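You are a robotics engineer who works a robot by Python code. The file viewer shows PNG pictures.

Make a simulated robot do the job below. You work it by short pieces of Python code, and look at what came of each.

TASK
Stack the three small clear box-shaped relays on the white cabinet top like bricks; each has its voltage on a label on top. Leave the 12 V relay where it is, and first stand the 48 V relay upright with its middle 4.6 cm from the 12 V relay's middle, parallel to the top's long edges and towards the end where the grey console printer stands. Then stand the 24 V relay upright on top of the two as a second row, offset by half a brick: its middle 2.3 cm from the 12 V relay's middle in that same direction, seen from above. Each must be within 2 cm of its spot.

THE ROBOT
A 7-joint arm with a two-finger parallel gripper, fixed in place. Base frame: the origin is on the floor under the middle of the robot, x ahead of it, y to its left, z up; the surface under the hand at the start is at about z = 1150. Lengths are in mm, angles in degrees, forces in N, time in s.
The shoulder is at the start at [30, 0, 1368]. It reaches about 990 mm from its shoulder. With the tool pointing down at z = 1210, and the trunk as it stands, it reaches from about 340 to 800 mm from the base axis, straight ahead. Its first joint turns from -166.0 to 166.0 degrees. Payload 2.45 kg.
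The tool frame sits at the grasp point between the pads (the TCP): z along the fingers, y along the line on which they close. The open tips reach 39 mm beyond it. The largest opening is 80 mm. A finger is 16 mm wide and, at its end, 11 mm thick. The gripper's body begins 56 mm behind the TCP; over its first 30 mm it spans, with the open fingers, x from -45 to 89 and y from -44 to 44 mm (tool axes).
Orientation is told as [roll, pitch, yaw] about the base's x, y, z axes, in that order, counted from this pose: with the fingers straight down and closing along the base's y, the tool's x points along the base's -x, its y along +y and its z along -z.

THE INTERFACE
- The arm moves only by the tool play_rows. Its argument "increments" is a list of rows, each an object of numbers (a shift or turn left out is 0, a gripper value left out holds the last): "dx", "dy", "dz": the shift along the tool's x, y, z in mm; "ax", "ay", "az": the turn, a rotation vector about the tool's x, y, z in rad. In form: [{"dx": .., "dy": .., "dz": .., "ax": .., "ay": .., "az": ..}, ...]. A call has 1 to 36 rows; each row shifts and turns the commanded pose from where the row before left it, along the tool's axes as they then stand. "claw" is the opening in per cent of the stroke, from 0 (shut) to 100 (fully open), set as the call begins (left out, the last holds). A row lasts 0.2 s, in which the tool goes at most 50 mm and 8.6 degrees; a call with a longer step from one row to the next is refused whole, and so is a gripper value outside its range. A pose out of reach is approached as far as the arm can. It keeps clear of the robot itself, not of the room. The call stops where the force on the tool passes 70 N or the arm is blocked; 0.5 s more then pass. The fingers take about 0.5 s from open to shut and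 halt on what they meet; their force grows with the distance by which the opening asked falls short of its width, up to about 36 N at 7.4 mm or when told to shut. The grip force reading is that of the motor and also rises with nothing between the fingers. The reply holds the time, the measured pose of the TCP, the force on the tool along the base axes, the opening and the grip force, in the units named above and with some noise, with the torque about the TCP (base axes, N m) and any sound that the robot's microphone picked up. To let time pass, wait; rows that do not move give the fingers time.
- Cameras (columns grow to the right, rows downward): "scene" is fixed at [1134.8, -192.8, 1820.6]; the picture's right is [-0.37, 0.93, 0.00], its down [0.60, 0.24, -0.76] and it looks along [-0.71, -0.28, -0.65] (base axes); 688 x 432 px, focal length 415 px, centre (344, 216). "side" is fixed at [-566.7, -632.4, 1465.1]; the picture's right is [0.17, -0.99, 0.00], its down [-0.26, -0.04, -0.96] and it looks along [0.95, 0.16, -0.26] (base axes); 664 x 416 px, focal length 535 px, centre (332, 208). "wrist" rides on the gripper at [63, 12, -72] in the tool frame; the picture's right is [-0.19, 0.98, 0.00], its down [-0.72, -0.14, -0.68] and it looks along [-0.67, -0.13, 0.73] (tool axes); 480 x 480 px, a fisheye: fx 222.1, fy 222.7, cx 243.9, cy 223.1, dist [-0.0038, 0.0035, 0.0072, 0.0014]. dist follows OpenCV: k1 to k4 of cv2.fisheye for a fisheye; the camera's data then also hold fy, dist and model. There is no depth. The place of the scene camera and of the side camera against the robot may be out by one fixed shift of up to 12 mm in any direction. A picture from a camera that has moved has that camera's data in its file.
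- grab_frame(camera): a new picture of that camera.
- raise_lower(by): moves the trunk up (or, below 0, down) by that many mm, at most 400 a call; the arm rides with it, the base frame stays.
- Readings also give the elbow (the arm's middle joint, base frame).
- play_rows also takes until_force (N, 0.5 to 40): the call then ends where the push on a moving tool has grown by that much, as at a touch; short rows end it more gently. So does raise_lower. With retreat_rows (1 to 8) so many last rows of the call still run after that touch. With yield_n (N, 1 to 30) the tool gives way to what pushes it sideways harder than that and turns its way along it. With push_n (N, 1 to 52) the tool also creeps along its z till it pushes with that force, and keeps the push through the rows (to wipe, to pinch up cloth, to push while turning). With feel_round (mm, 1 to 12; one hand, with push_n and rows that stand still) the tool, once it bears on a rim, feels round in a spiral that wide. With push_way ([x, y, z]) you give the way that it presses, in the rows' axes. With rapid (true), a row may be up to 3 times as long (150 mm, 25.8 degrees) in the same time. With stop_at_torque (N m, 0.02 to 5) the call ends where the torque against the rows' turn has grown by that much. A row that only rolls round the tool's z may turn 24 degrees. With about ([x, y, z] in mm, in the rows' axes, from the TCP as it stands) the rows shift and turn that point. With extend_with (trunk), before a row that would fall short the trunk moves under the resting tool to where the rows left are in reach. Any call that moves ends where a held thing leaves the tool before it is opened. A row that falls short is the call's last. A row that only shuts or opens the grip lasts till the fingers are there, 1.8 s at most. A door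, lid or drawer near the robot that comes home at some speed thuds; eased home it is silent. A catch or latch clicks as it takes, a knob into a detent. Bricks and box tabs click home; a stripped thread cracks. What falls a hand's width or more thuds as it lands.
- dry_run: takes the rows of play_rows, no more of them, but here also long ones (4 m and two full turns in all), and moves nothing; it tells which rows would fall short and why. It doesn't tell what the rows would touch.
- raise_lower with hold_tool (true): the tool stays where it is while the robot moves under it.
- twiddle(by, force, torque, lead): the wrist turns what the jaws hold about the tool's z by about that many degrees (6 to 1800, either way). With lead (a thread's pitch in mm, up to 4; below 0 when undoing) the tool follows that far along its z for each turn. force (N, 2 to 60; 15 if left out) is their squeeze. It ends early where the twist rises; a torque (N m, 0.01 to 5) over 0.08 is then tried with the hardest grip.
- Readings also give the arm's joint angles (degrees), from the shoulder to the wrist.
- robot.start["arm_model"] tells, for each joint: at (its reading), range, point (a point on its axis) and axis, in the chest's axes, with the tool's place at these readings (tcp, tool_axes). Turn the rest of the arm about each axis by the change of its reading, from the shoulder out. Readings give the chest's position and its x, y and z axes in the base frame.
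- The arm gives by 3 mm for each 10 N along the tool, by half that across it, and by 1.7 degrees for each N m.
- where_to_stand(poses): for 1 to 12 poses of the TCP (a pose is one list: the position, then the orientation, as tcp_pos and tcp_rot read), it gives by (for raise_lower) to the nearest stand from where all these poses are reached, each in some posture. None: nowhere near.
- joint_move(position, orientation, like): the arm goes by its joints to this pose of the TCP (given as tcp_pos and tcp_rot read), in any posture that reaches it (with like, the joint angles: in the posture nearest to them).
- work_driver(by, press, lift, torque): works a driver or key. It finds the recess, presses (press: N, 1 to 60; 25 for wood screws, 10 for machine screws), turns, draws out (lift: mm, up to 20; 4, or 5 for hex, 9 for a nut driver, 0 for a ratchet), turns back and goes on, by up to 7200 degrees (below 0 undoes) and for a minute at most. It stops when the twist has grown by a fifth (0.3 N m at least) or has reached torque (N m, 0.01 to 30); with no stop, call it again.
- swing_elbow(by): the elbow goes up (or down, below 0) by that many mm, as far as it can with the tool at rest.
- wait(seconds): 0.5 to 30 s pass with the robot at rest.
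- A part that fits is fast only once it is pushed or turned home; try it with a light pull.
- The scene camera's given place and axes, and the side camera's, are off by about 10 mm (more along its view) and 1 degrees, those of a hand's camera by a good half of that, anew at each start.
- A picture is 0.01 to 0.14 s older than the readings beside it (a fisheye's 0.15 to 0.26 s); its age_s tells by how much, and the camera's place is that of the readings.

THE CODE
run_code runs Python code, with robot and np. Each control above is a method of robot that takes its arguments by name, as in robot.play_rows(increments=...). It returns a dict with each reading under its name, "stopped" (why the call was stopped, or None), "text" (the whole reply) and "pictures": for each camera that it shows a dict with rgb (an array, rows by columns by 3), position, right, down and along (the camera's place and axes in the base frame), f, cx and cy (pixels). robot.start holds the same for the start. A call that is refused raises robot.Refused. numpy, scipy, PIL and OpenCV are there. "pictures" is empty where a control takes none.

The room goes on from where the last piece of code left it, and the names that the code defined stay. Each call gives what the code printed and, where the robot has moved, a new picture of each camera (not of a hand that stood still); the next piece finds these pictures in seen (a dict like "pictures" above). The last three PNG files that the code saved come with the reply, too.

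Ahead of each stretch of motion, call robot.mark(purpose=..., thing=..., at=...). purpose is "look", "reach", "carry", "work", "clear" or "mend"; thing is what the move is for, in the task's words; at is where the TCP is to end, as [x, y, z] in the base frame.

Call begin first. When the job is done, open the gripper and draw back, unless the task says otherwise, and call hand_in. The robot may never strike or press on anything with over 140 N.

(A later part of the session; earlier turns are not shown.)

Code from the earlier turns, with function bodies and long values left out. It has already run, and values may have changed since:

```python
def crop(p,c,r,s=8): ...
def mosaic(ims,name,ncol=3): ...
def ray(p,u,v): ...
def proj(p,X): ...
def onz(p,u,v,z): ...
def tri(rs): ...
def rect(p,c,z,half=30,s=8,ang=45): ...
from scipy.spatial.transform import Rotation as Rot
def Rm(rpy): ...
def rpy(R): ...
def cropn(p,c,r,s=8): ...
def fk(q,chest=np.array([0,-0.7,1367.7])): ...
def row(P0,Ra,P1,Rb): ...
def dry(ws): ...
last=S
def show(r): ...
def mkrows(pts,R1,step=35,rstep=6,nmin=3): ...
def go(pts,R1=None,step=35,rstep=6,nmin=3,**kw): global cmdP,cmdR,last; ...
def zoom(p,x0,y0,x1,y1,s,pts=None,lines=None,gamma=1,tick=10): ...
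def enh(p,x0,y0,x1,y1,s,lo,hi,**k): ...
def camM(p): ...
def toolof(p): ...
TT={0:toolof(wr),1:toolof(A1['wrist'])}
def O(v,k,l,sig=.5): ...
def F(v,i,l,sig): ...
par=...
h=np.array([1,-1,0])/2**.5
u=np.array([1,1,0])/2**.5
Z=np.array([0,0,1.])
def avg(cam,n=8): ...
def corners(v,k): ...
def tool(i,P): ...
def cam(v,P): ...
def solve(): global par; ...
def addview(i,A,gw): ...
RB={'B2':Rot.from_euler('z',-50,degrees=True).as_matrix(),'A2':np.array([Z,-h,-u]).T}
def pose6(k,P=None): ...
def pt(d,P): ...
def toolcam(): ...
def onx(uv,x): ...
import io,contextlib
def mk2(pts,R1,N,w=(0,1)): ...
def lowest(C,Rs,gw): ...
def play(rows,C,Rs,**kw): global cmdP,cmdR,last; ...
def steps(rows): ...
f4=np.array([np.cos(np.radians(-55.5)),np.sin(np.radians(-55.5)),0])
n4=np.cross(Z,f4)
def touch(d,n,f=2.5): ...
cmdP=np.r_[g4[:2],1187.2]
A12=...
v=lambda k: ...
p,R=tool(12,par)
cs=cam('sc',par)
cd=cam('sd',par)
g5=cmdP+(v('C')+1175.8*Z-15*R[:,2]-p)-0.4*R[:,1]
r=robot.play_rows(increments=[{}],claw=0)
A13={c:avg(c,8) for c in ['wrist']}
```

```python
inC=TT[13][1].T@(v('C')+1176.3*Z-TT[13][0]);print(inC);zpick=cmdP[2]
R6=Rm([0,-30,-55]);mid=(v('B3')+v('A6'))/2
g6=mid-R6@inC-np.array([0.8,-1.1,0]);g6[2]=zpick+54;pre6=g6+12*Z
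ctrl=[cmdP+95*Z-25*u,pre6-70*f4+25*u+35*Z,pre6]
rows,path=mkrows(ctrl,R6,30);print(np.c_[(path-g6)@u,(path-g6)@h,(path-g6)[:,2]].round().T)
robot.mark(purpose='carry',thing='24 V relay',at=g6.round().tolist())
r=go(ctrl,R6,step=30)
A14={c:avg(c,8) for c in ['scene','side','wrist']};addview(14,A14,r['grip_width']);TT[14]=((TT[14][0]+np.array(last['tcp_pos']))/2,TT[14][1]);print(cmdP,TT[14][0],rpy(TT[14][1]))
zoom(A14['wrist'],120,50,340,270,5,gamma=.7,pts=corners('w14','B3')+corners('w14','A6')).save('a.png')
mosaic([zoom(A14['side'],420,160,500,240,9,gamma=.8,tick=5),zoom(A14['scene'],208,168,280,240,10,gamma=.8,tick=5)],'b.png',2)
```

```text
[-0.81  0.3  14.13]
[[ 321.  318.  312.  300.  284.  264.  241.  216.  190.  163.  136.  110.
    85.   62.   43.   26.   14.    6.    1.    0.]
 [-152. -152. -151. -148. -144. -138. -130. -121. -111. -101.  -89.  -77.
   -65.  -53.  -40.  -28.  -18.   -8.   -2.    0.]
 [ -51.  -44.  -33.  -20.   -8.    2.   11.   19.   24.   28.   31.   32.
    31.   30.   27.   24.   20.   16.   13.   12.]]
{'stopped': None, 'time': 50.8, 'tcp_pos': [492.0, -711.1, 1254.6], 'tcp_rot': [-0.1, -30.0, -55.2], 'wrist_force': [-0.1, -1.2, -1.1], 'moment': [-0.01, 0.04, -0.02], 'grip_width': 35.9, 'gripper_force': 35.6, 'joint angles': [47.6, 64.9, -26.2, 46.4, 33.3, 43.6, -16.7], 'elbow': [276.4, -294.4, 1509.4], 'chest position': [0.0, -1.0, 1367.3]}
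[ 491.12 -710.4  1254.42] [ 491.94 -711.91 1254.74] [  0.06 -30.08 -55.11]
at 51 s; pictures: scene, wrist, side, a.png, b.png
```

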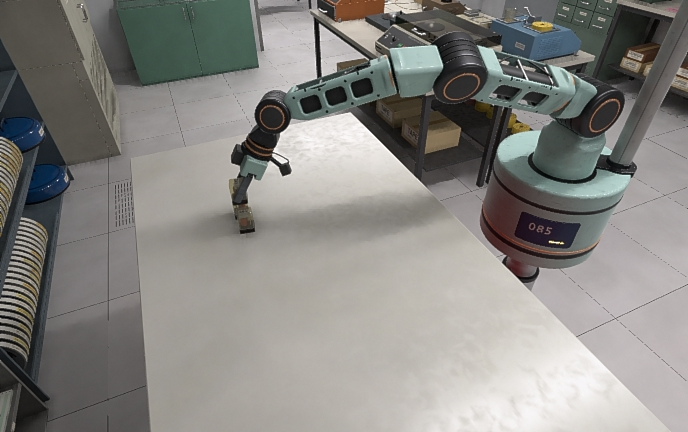

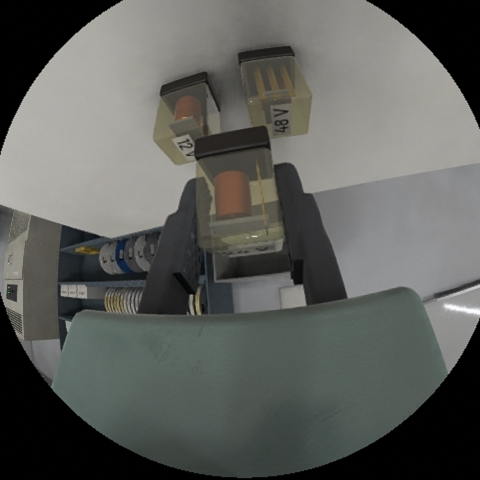

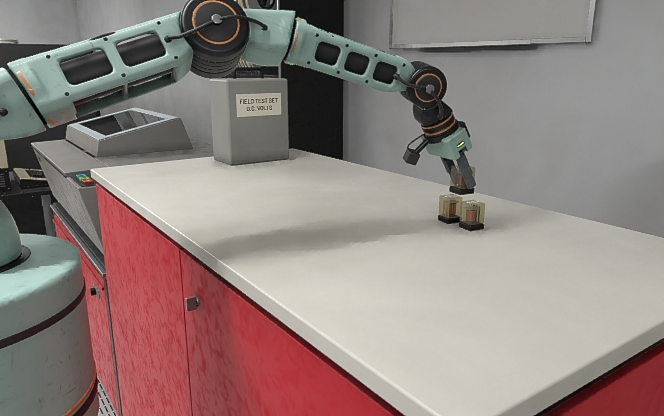

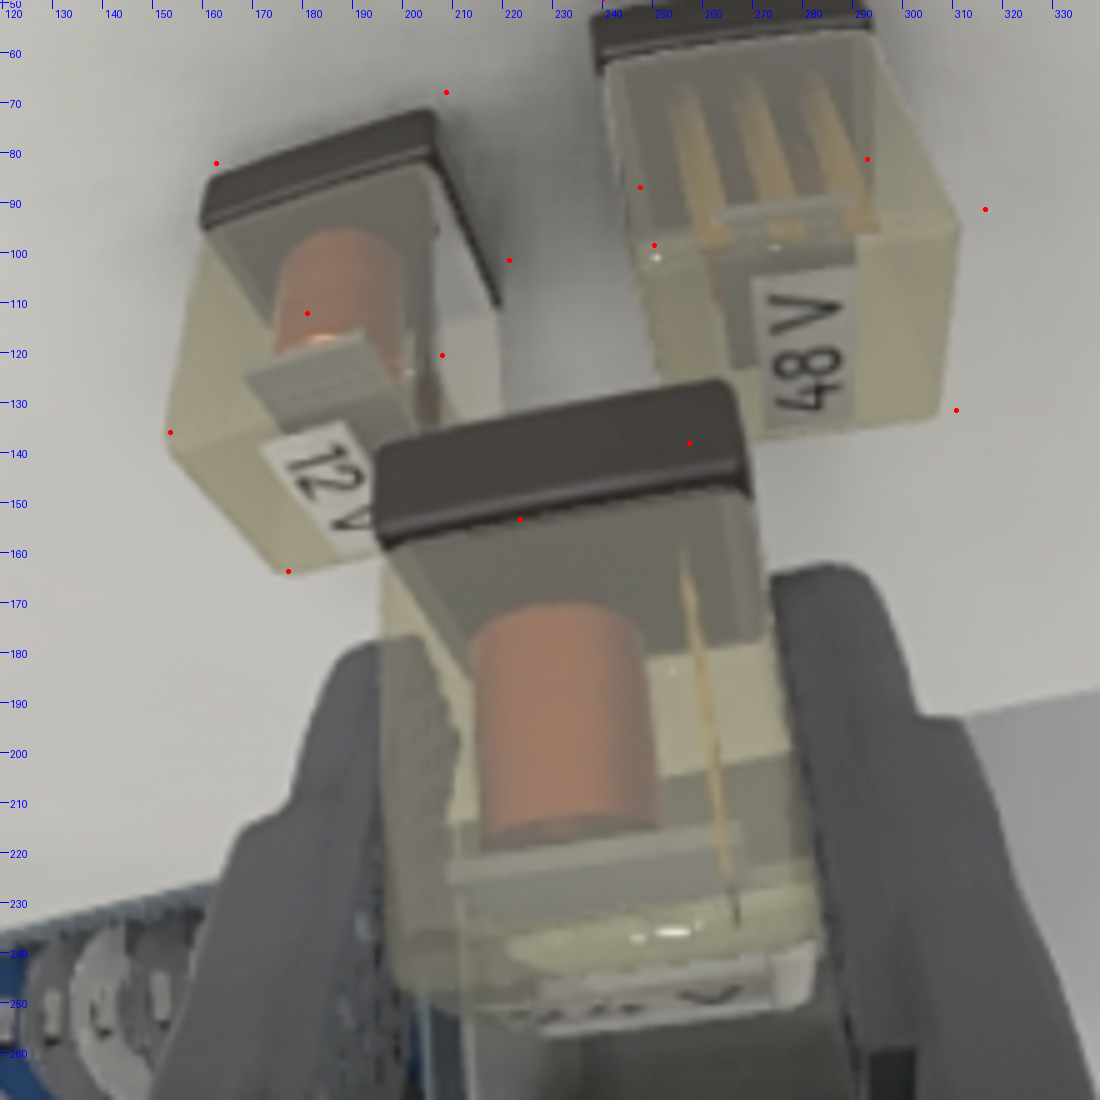

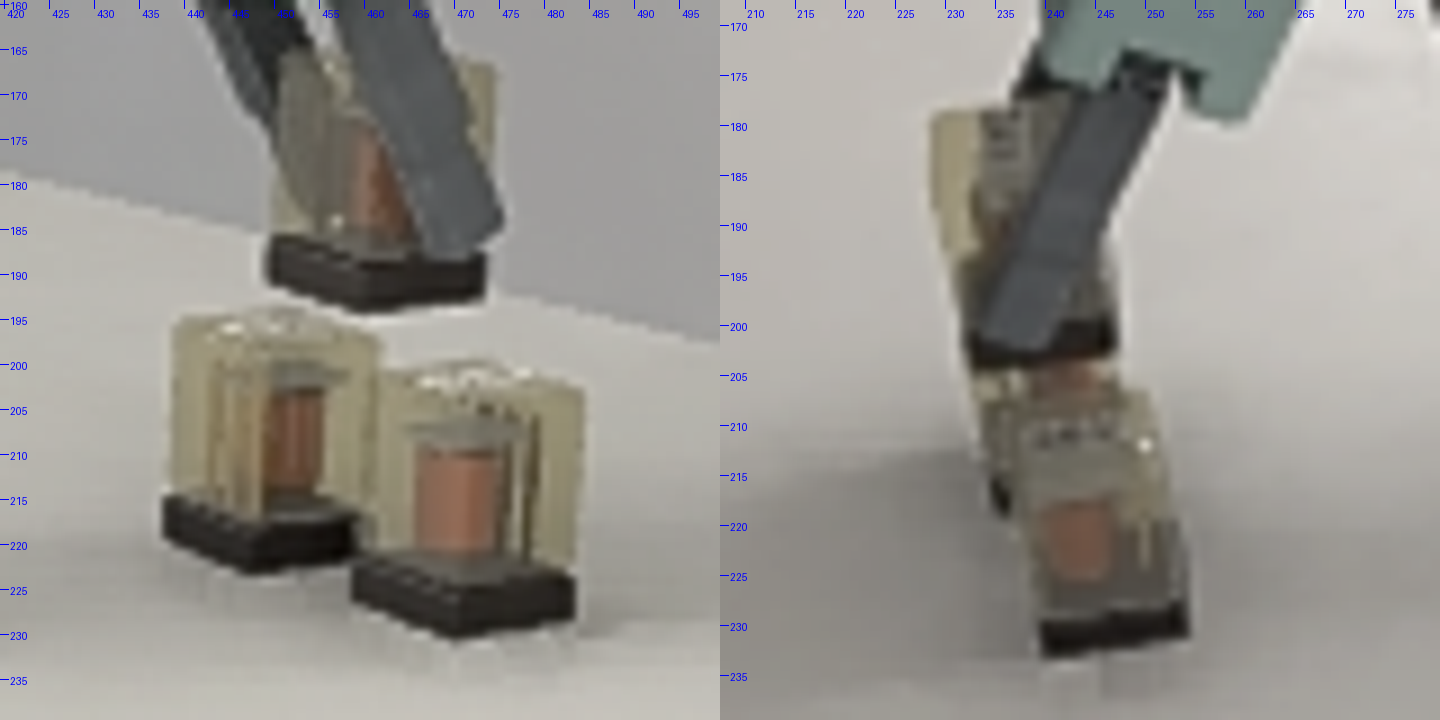

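```python
O('w14','B3',[(-1,-1,'b',161.2,85),(-1,1,'b',206.5,70.5),(-1,-1,'t',152,138),(1,-1,'t',175.5,165.2)],.7)
O('w14','A6',[(1,1,'b',237.3,52.5),(1,-1,'t',312,94.5),(-1,-1,'t',307.5,133)],.7)
RB['C2']=Rot.from_euler('z',35,degrees=True).as_matrix();par['C2']=np.r_[TT[14][0]+R6@inC,0,0,0]
O('w14','C2',[(-1,1,'b',194.5,138.5),(1,1,'b',266.3,124.3),(-1,1,'t',198,245),(1,1,'t',283.3,234),(-1,-1,'t',220,256.8),(1,-1,'t',282.5,249)],.7)
O('sd','C2',[(1,1,'b',448.7,190.7),(-1,1,'b',459.5,194.5),(-1,-1,'b',473.5,192.7),(-1,-1,'t',474.8,166.5)])
O('sc','C2',[(-1,-1,'t',228.4,178.7),(1,-1,'b',232.5,204.7),(1,1,'b',247.4,202.8)])
with contextlib.redirect_stdout(io.StringIO()): solve()
for k in ['B3','A6','C2','dim','e14']:print(k,par[k])
mid=(v('B3')+v('A6'))/2;d=mid-v('C2');print('need n,f',d@n4,d@f4,'height',par['C2'][2]-par['dim'][4:].mean()-54)
d2=v('A6')-v('B3');print(d2@n4,d2@f4,d2@u,d2@h)
zoom(A14['wrist'],140,35,330,180,7,gamma=.7,pts=corners('w14','B3')+corners('w14','A6')+corners('w14','C2')).save('a.png')
```

```text
B3 [ 475.46 -738.73  -54.41]
A6 [ 517.13 -698.06  124.74]
C2 [ 496.95 -716.3  1243.11   -0.24   -0.08   -0.4 ]
dim [  33.32   33.55   34.62   34.57 1201.88 1149.57]
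e14 [ 0.43  1.6  -0.09  0.09  0.    0.02]
need n,f -1.7206934943382999 1.3589565179083833 height 13.383678987964231
57.37630263830204 -9.907962466751389 58.22111389367006 0.7139479426946921
at 51 s; pictures: a.png
```

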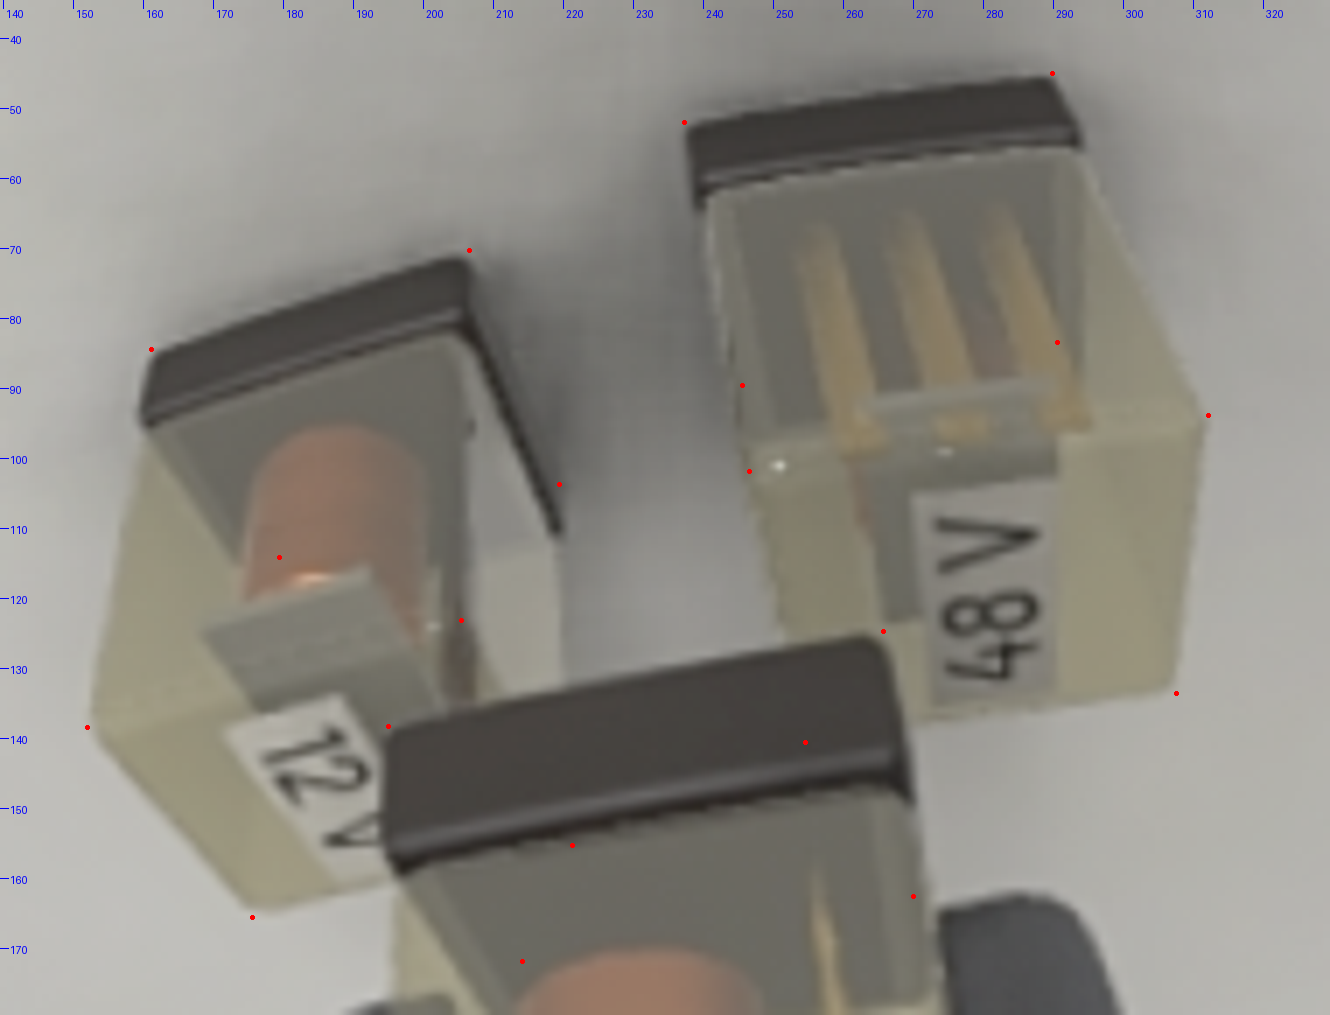

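```python
g6=cmdP-1.7*n4+1.0*f4-13*Z
robot.mark(purpose='carry',thing='24 V relay',at=g6.round().tolist())
r=go([g6+7*Z,g6+3.5*Z],step=6)
if not r['stopped']: r=touch(0.6,11)
A15={c:avg(c,8) for c in ['scene','side','wrist']};addview(15,A15,r['grip_width']);TT[15]=((TT[15][0]+np.array(last['tcp_pos']))/2,TT[15][1]);print(cmdP,TT[15][0],rpy(TT[15][1]))
zoom(A15['wrist'],135,45,330,190,7,gamma=.7).save('a.png')
mosaic([zoom(A15['side'],420,160,500,240,9,gamma=.8,tick=5),zoom(A15['scene'],208,168,280,240,10,gamma=.8,tick=5)],'b.png',2)
```

```text
{'stopped': None, 'time': 52.0, 'tcp_pos': [491.8, -713.9, 1246.0], 'tcp_rot': [-0.1, -30.1, -55.1], 'wrist_force': [1.3, 0.2, -0.9], 'moment': [0.01, -0.01, 0.0], 'grip_width': 35.9, 'gripper_force': 35.9, 'joint angles': [48.0, 65.8, -25.8, 45.9, 33.4, 43.1, -16.8], 'elbow': [276.5, -296.3, 1501.6], 'chest position': [-0.1, -0.9, 1367.3]}
{'stopped': "stopped in row 10: the force on the tool changed by as much as was asked; the commanded pose now lies on the row's line, as far along as the tool got", 'time': 54.4, 'tcp_pos': [490.9, -713.7, 1242.8], 'tcp_rot': [-0.1, -30.1, -55.1], 'wrist_force': [0.3, 0.7, -1.4], 'moment': [-0.01, -0.02, 0.0], 'grip_width': 35.9, 'gripper_force': 36.4, 'joint angles': [48.0, 66.0, -25.7, 46.0, 33.4, 42.7, -16.9], 'elbow': [274.5, -294.1, 1500.7], 'chest position': [-0.1, -0.8, 1367.2]}
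time: 54.4
tcp_pos: [490.9, -713.7, 1242.8]
tcp_rot: [-0.1, -30.1, -55.1]
wrist_force: [0.3, 0.7, -1.4]
moment: [-0.01, -0.02, 0.0]
grip_width: 35.9
gripper_force: 36.4
joint angles: [48.0, 66.0, -25.7, 46.0, 33.4, 42.7, -16.9]
elbow: [274.5, -294.1, 1500.7]
joints allow a turn about the tool's z of: [200.0, -180.0]
trunk travel left (down, up): [-396.0, 144.0]
chest position: [-0.1, -0.8, 1367.2]
chest axes: [[1.0, 0.0001, -0.0003], [-0.0001, 1.0, 0.0002], [0.0003, -0.0002, 1.0]]
stopped in row 10: the force on the tool changed by as much as was asked; the commanded pose now lies on the row's line, as far along as the tool got
[ 490.9 -713.7 1242.8] [ 490.91 -713.45 1242.22] [  0.09 -30.06 -55.11]
at 54 s; pictures: scene, wrist, side, a.png, b.png
```

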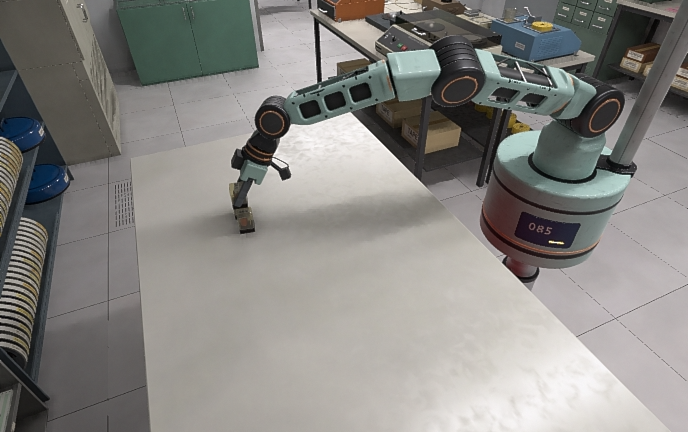

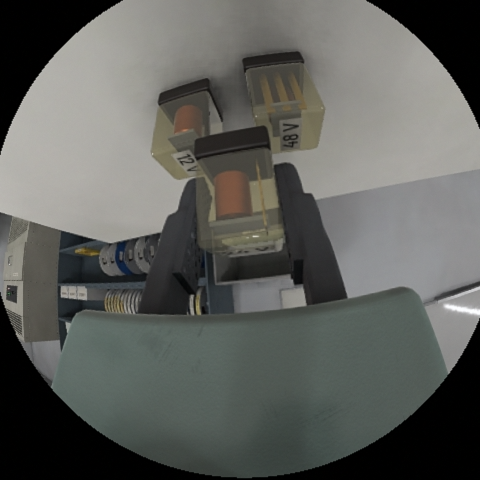

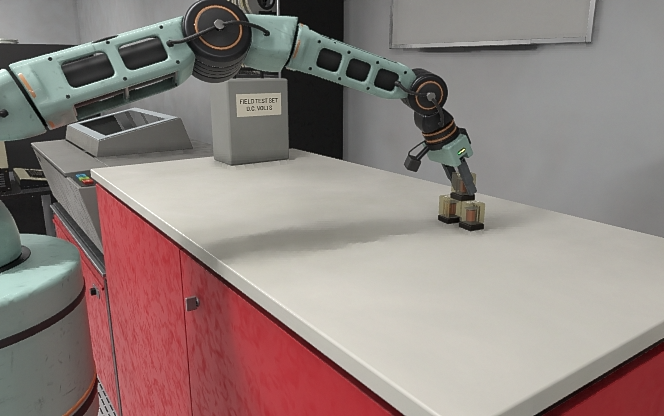

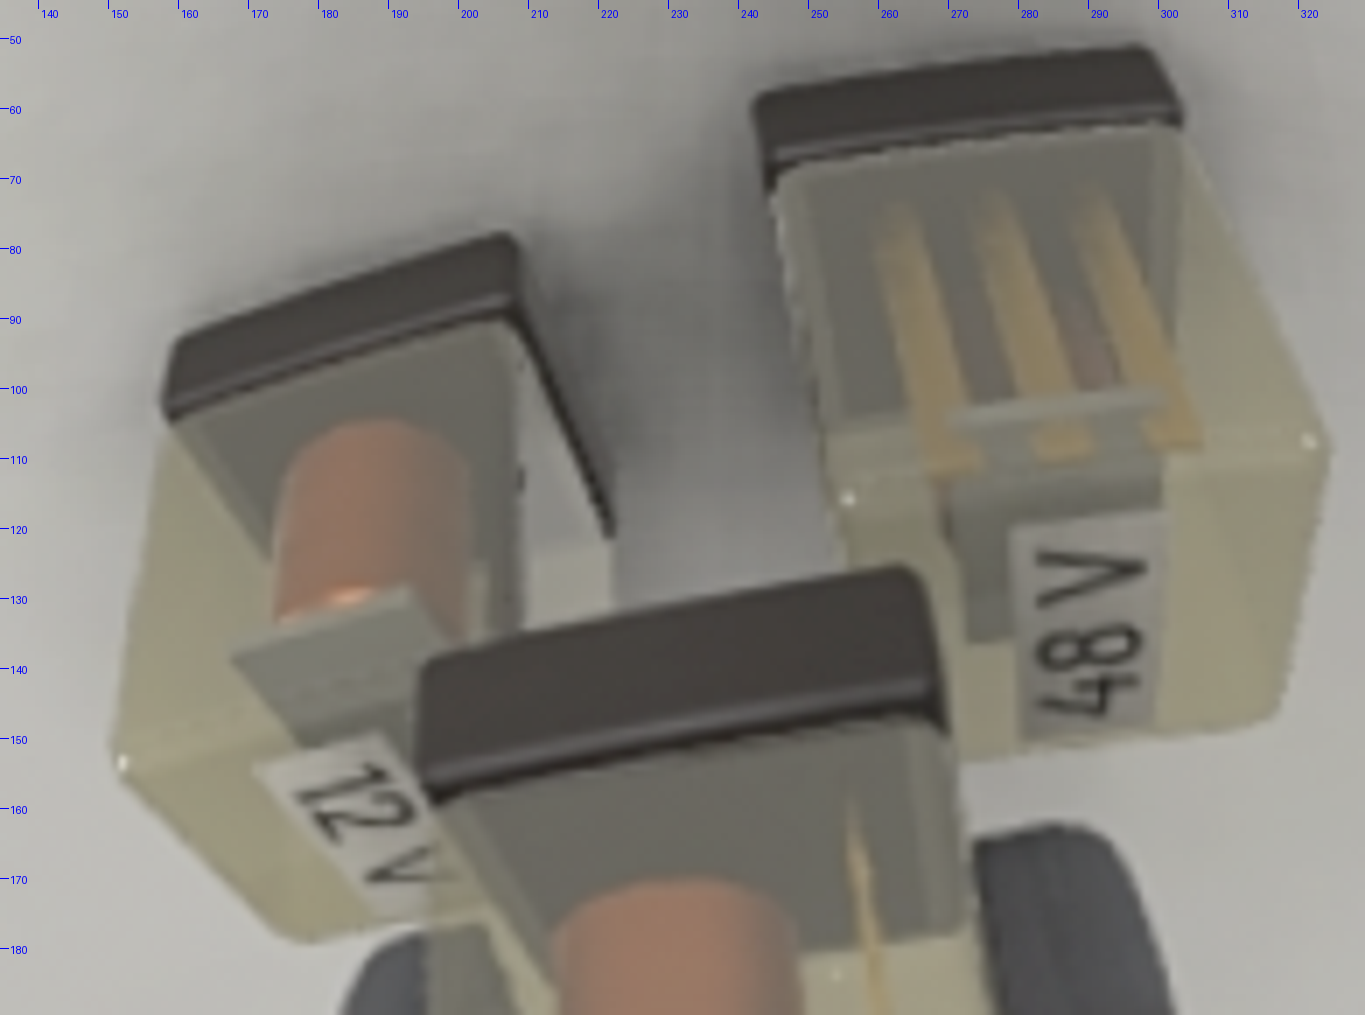

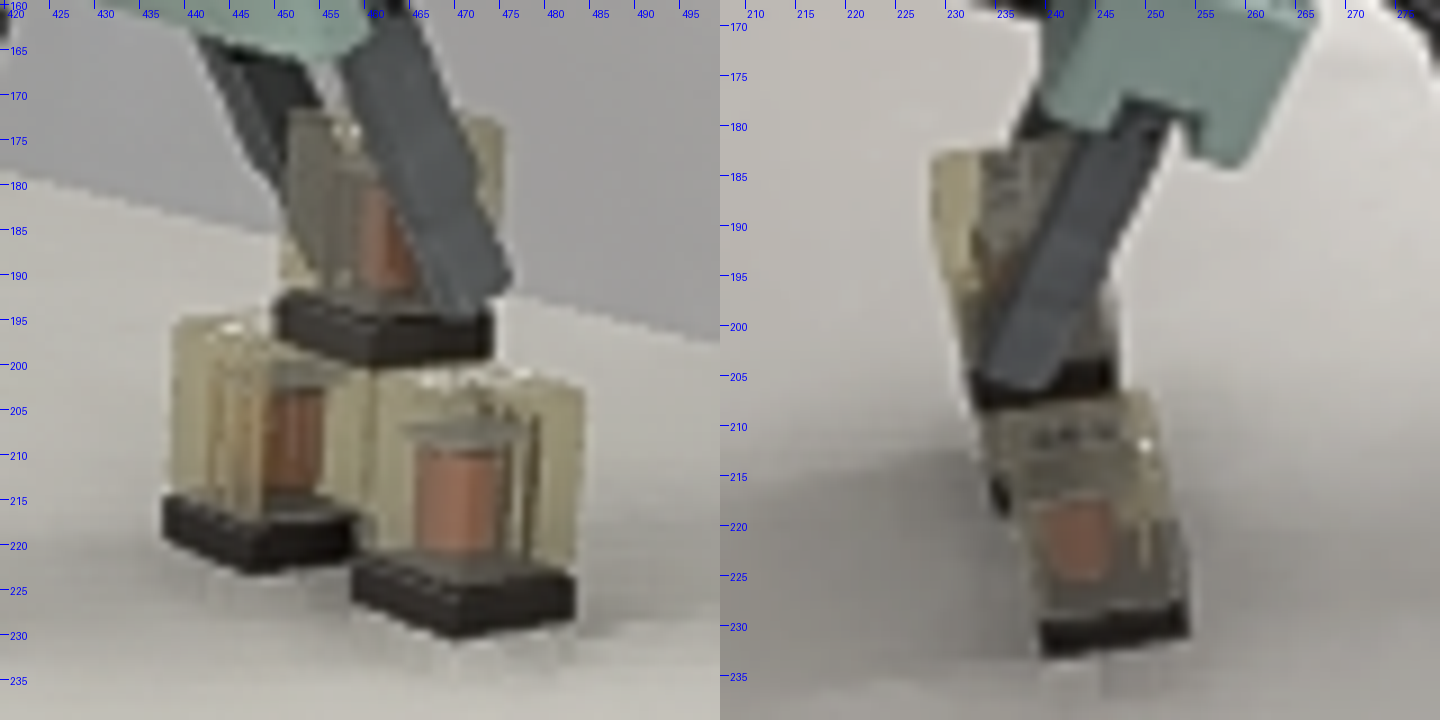

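```python
cmdP=np.r_[g6[:2],1242.];cmdR=R6
end=cmdP-100*f4+115*Z
robot.mark(purpose='clear',thing='24 V relay',at=end.round().tolist())
r=robot.play_rows(increments=[{}],claw=62);show(r)
if r['grip_width']>46:
    r=go([cmdP-80*R6[:,2],end],step=24)
A16={c:avg(c,8) for c in ['scene','side','wrist']};addview(16,A16,r['grip_width']);TT[16]=((TT[16][0]+np.array(last['tcp_pos']))/2,TT[16][1])
zoom(A16['wrist'],170,55,300,185,8,gamma=.7).save('a.png')
mosaic([zoom(A16['side'],420,160,500,240,9,gamma=.8,tick=5),zoom(A16['scene'],208,168,280,240,10,gamma=.8,tick=5)],'b.png',2)
```

```text
{'stopped': None, 'time': 55.3, 'tcp_pos': [490.6, -713.7, 1242.4], 'tcp_rot': [-0.1, -30.1, -55.1], 'wrist_force': [-0.1, -0.2, -0.7], 'moment': [-0.05, 0.0, -0.01], 'grip_width': 49.9, 'gripper_force': 0.0, 'joint angles': [48.0, 66.0, -25.7, 46.1, 33.4, 42.7, -17.0], 'elbow': [274.5, -294.1, 1500.7], 'chest position': [-0.1, -0.8, 1367.3]}
{'stopped': None, 'time': 57.8, 'tcp_pos': [434.0, -631.1, 1356.6], 'tcp_rot': [-0.1, -30.1, -55.1], 'wrist_force': [0.3, 0.4, -0.4], 'moment': [0.0, 0.0, 0.01], 'grip_width': 49.9, 'gripper_force': 0.0, 'joint angles': [42.2, 42.3, -26.3, 74.8, 30.6, 38.5, -22.0], 'elbow': [238.1, -213.9, 1644.0], 'chest position': [0.0, -0.7, 1367.3]}
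at 58 s; pictures: scene, wrist, side, a.png, b.png
```

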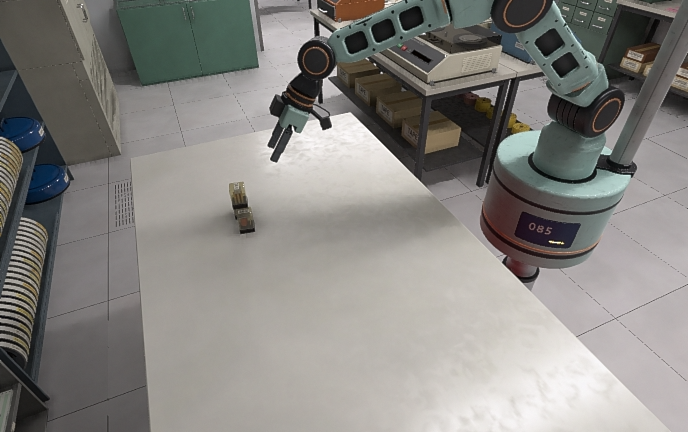

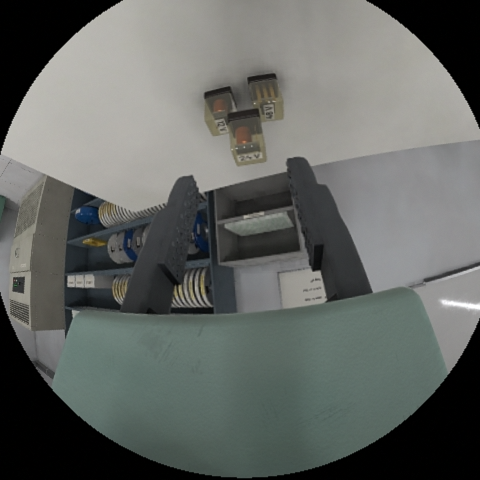

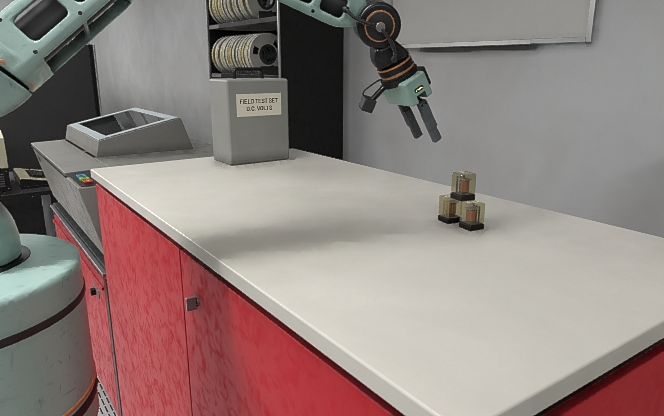

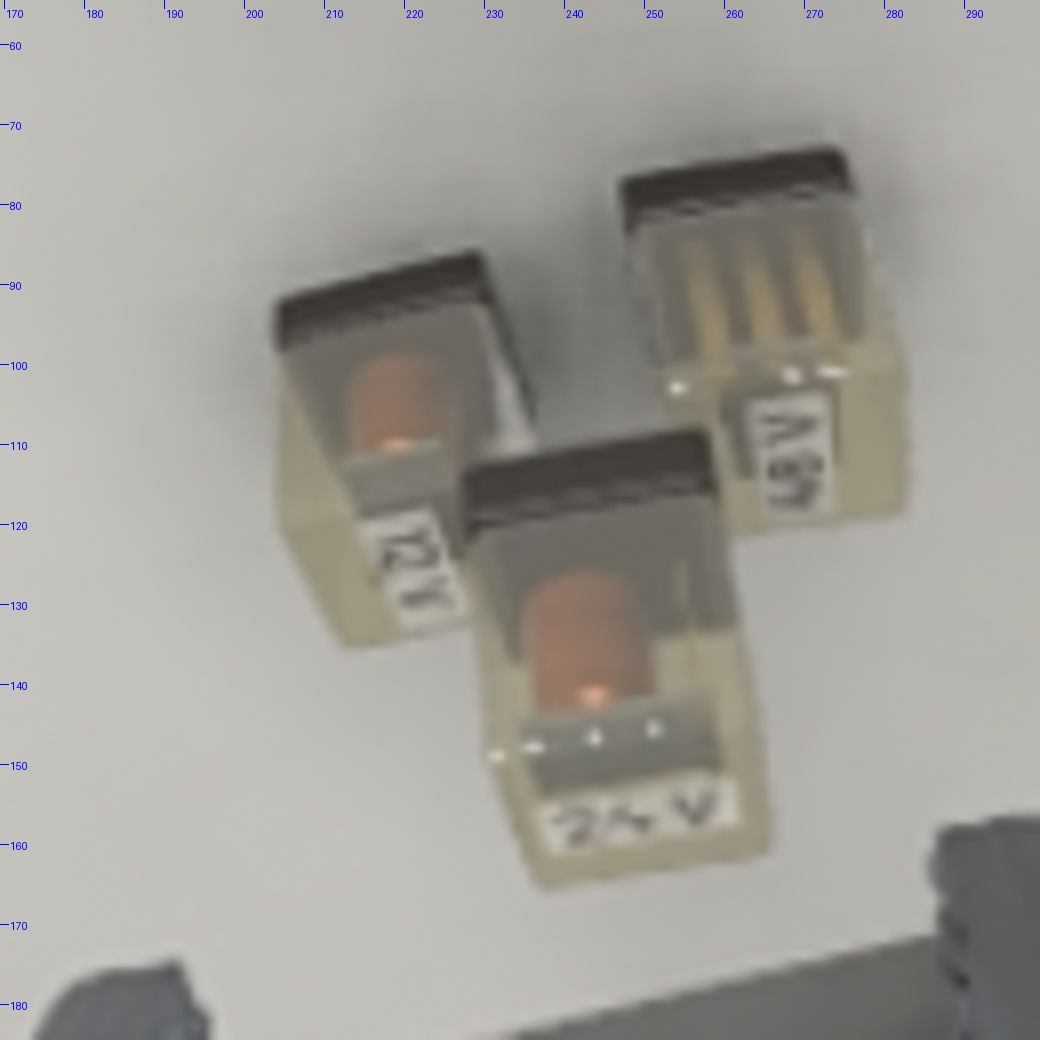

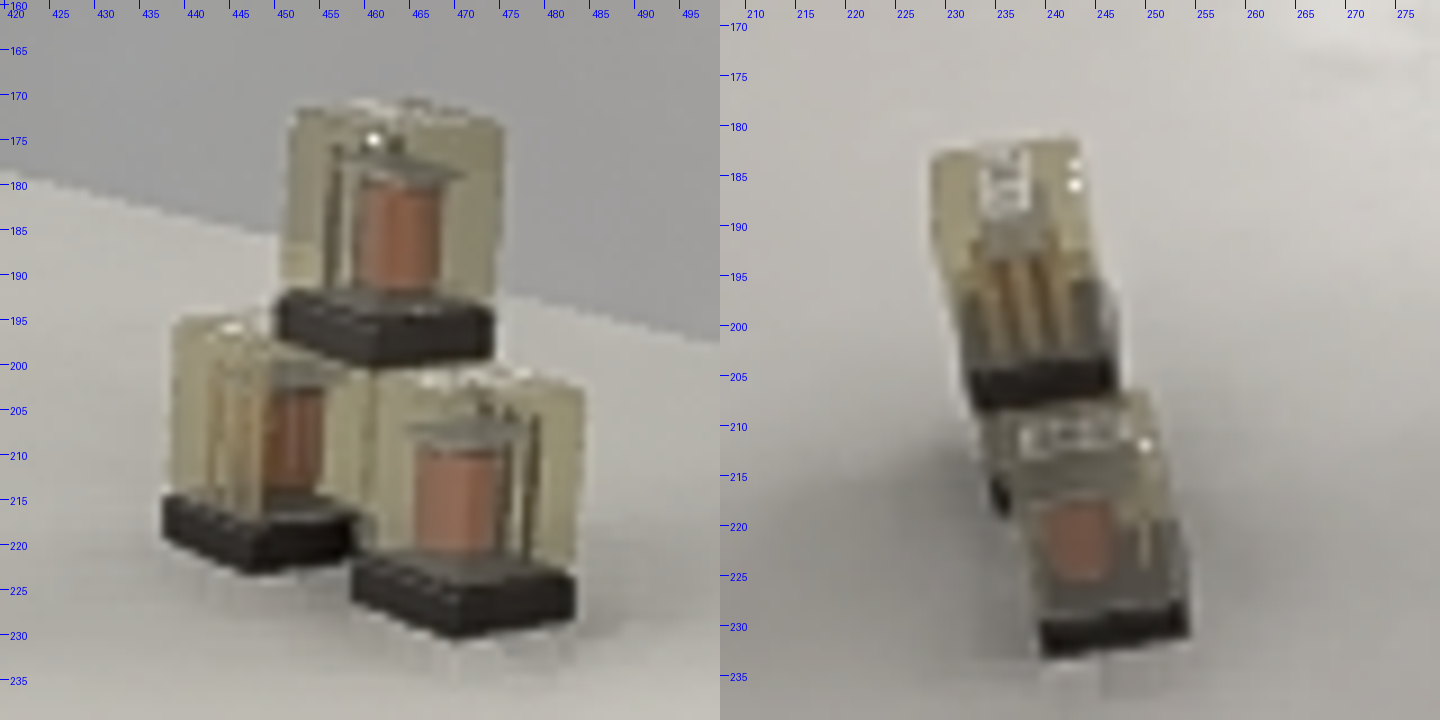

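```python
RB['C3']=RB['C2'];par['C3']=np.r_[mid[:2],1230,0,0,0]
O('w16','B3',[(-1,-1,'b',203.6,92),(-1,1,'b',229.7,85.4),(1,-1,'t',212,136)],.7)
O('w16','A6',[(1,1,'b',246.7,76.7),(1,-1,'b',274.7,72.4),(-1,-1,'t',283.4,118.4)],.7)
O('w16','C3',[(-1,1,'b',227,113.3),(1,1,'b',258,107.5),(-1,-1,'t',236.3,166),(1,-1,'t',266.5,161)],.7)
O('sd','C3',[(1,1,'b',449.8,197),(-1,1,'b',460.5,200.6),(-1,-1,'b',474.4,199.3),(-1,-1,'t',475.7,173),(1,1,'t',451.7,171.6)])
O('sc','C3',[(-1,-1,'t',228.4,182.7),(-1,1,'t',243.3,181.2),(1,-1,'b',232.8,208.7),(1,1,'b',247.4,206.6)])
with contextlib.redirect_stdout(io.StringIO()): solve()
print('12V moved',np.linalg.norm(v('B3')-v('B')),par['B3'][2]-par['B'][2],par['C3'])
for k,s in[('A6',46),('C3',23)]:
    for b in['B','B3']:
        d=v(k)-v(b);print(k,b,round(d@u,1),round(d@h,1),'off spot',round(np.linalg.norm(d-s*u),1))
```

```text
12V moved 6.73081447340054 -8.47444069860812 [ 496.46 -719.18 1230.13   -0.31    0.55   -1.41]
A6 B 55.3 6.7 off spot 11.4
A6 B3 58.5 0.7 off spot 12.5
C3 B 25.6 7.2 off spot 7.7
C3 B3 28.8 1.3 off spot 6.0
at 58 s; pictures: none, as the robot has not moved
```

Request:
hand_in()

```text
Handed in.
```

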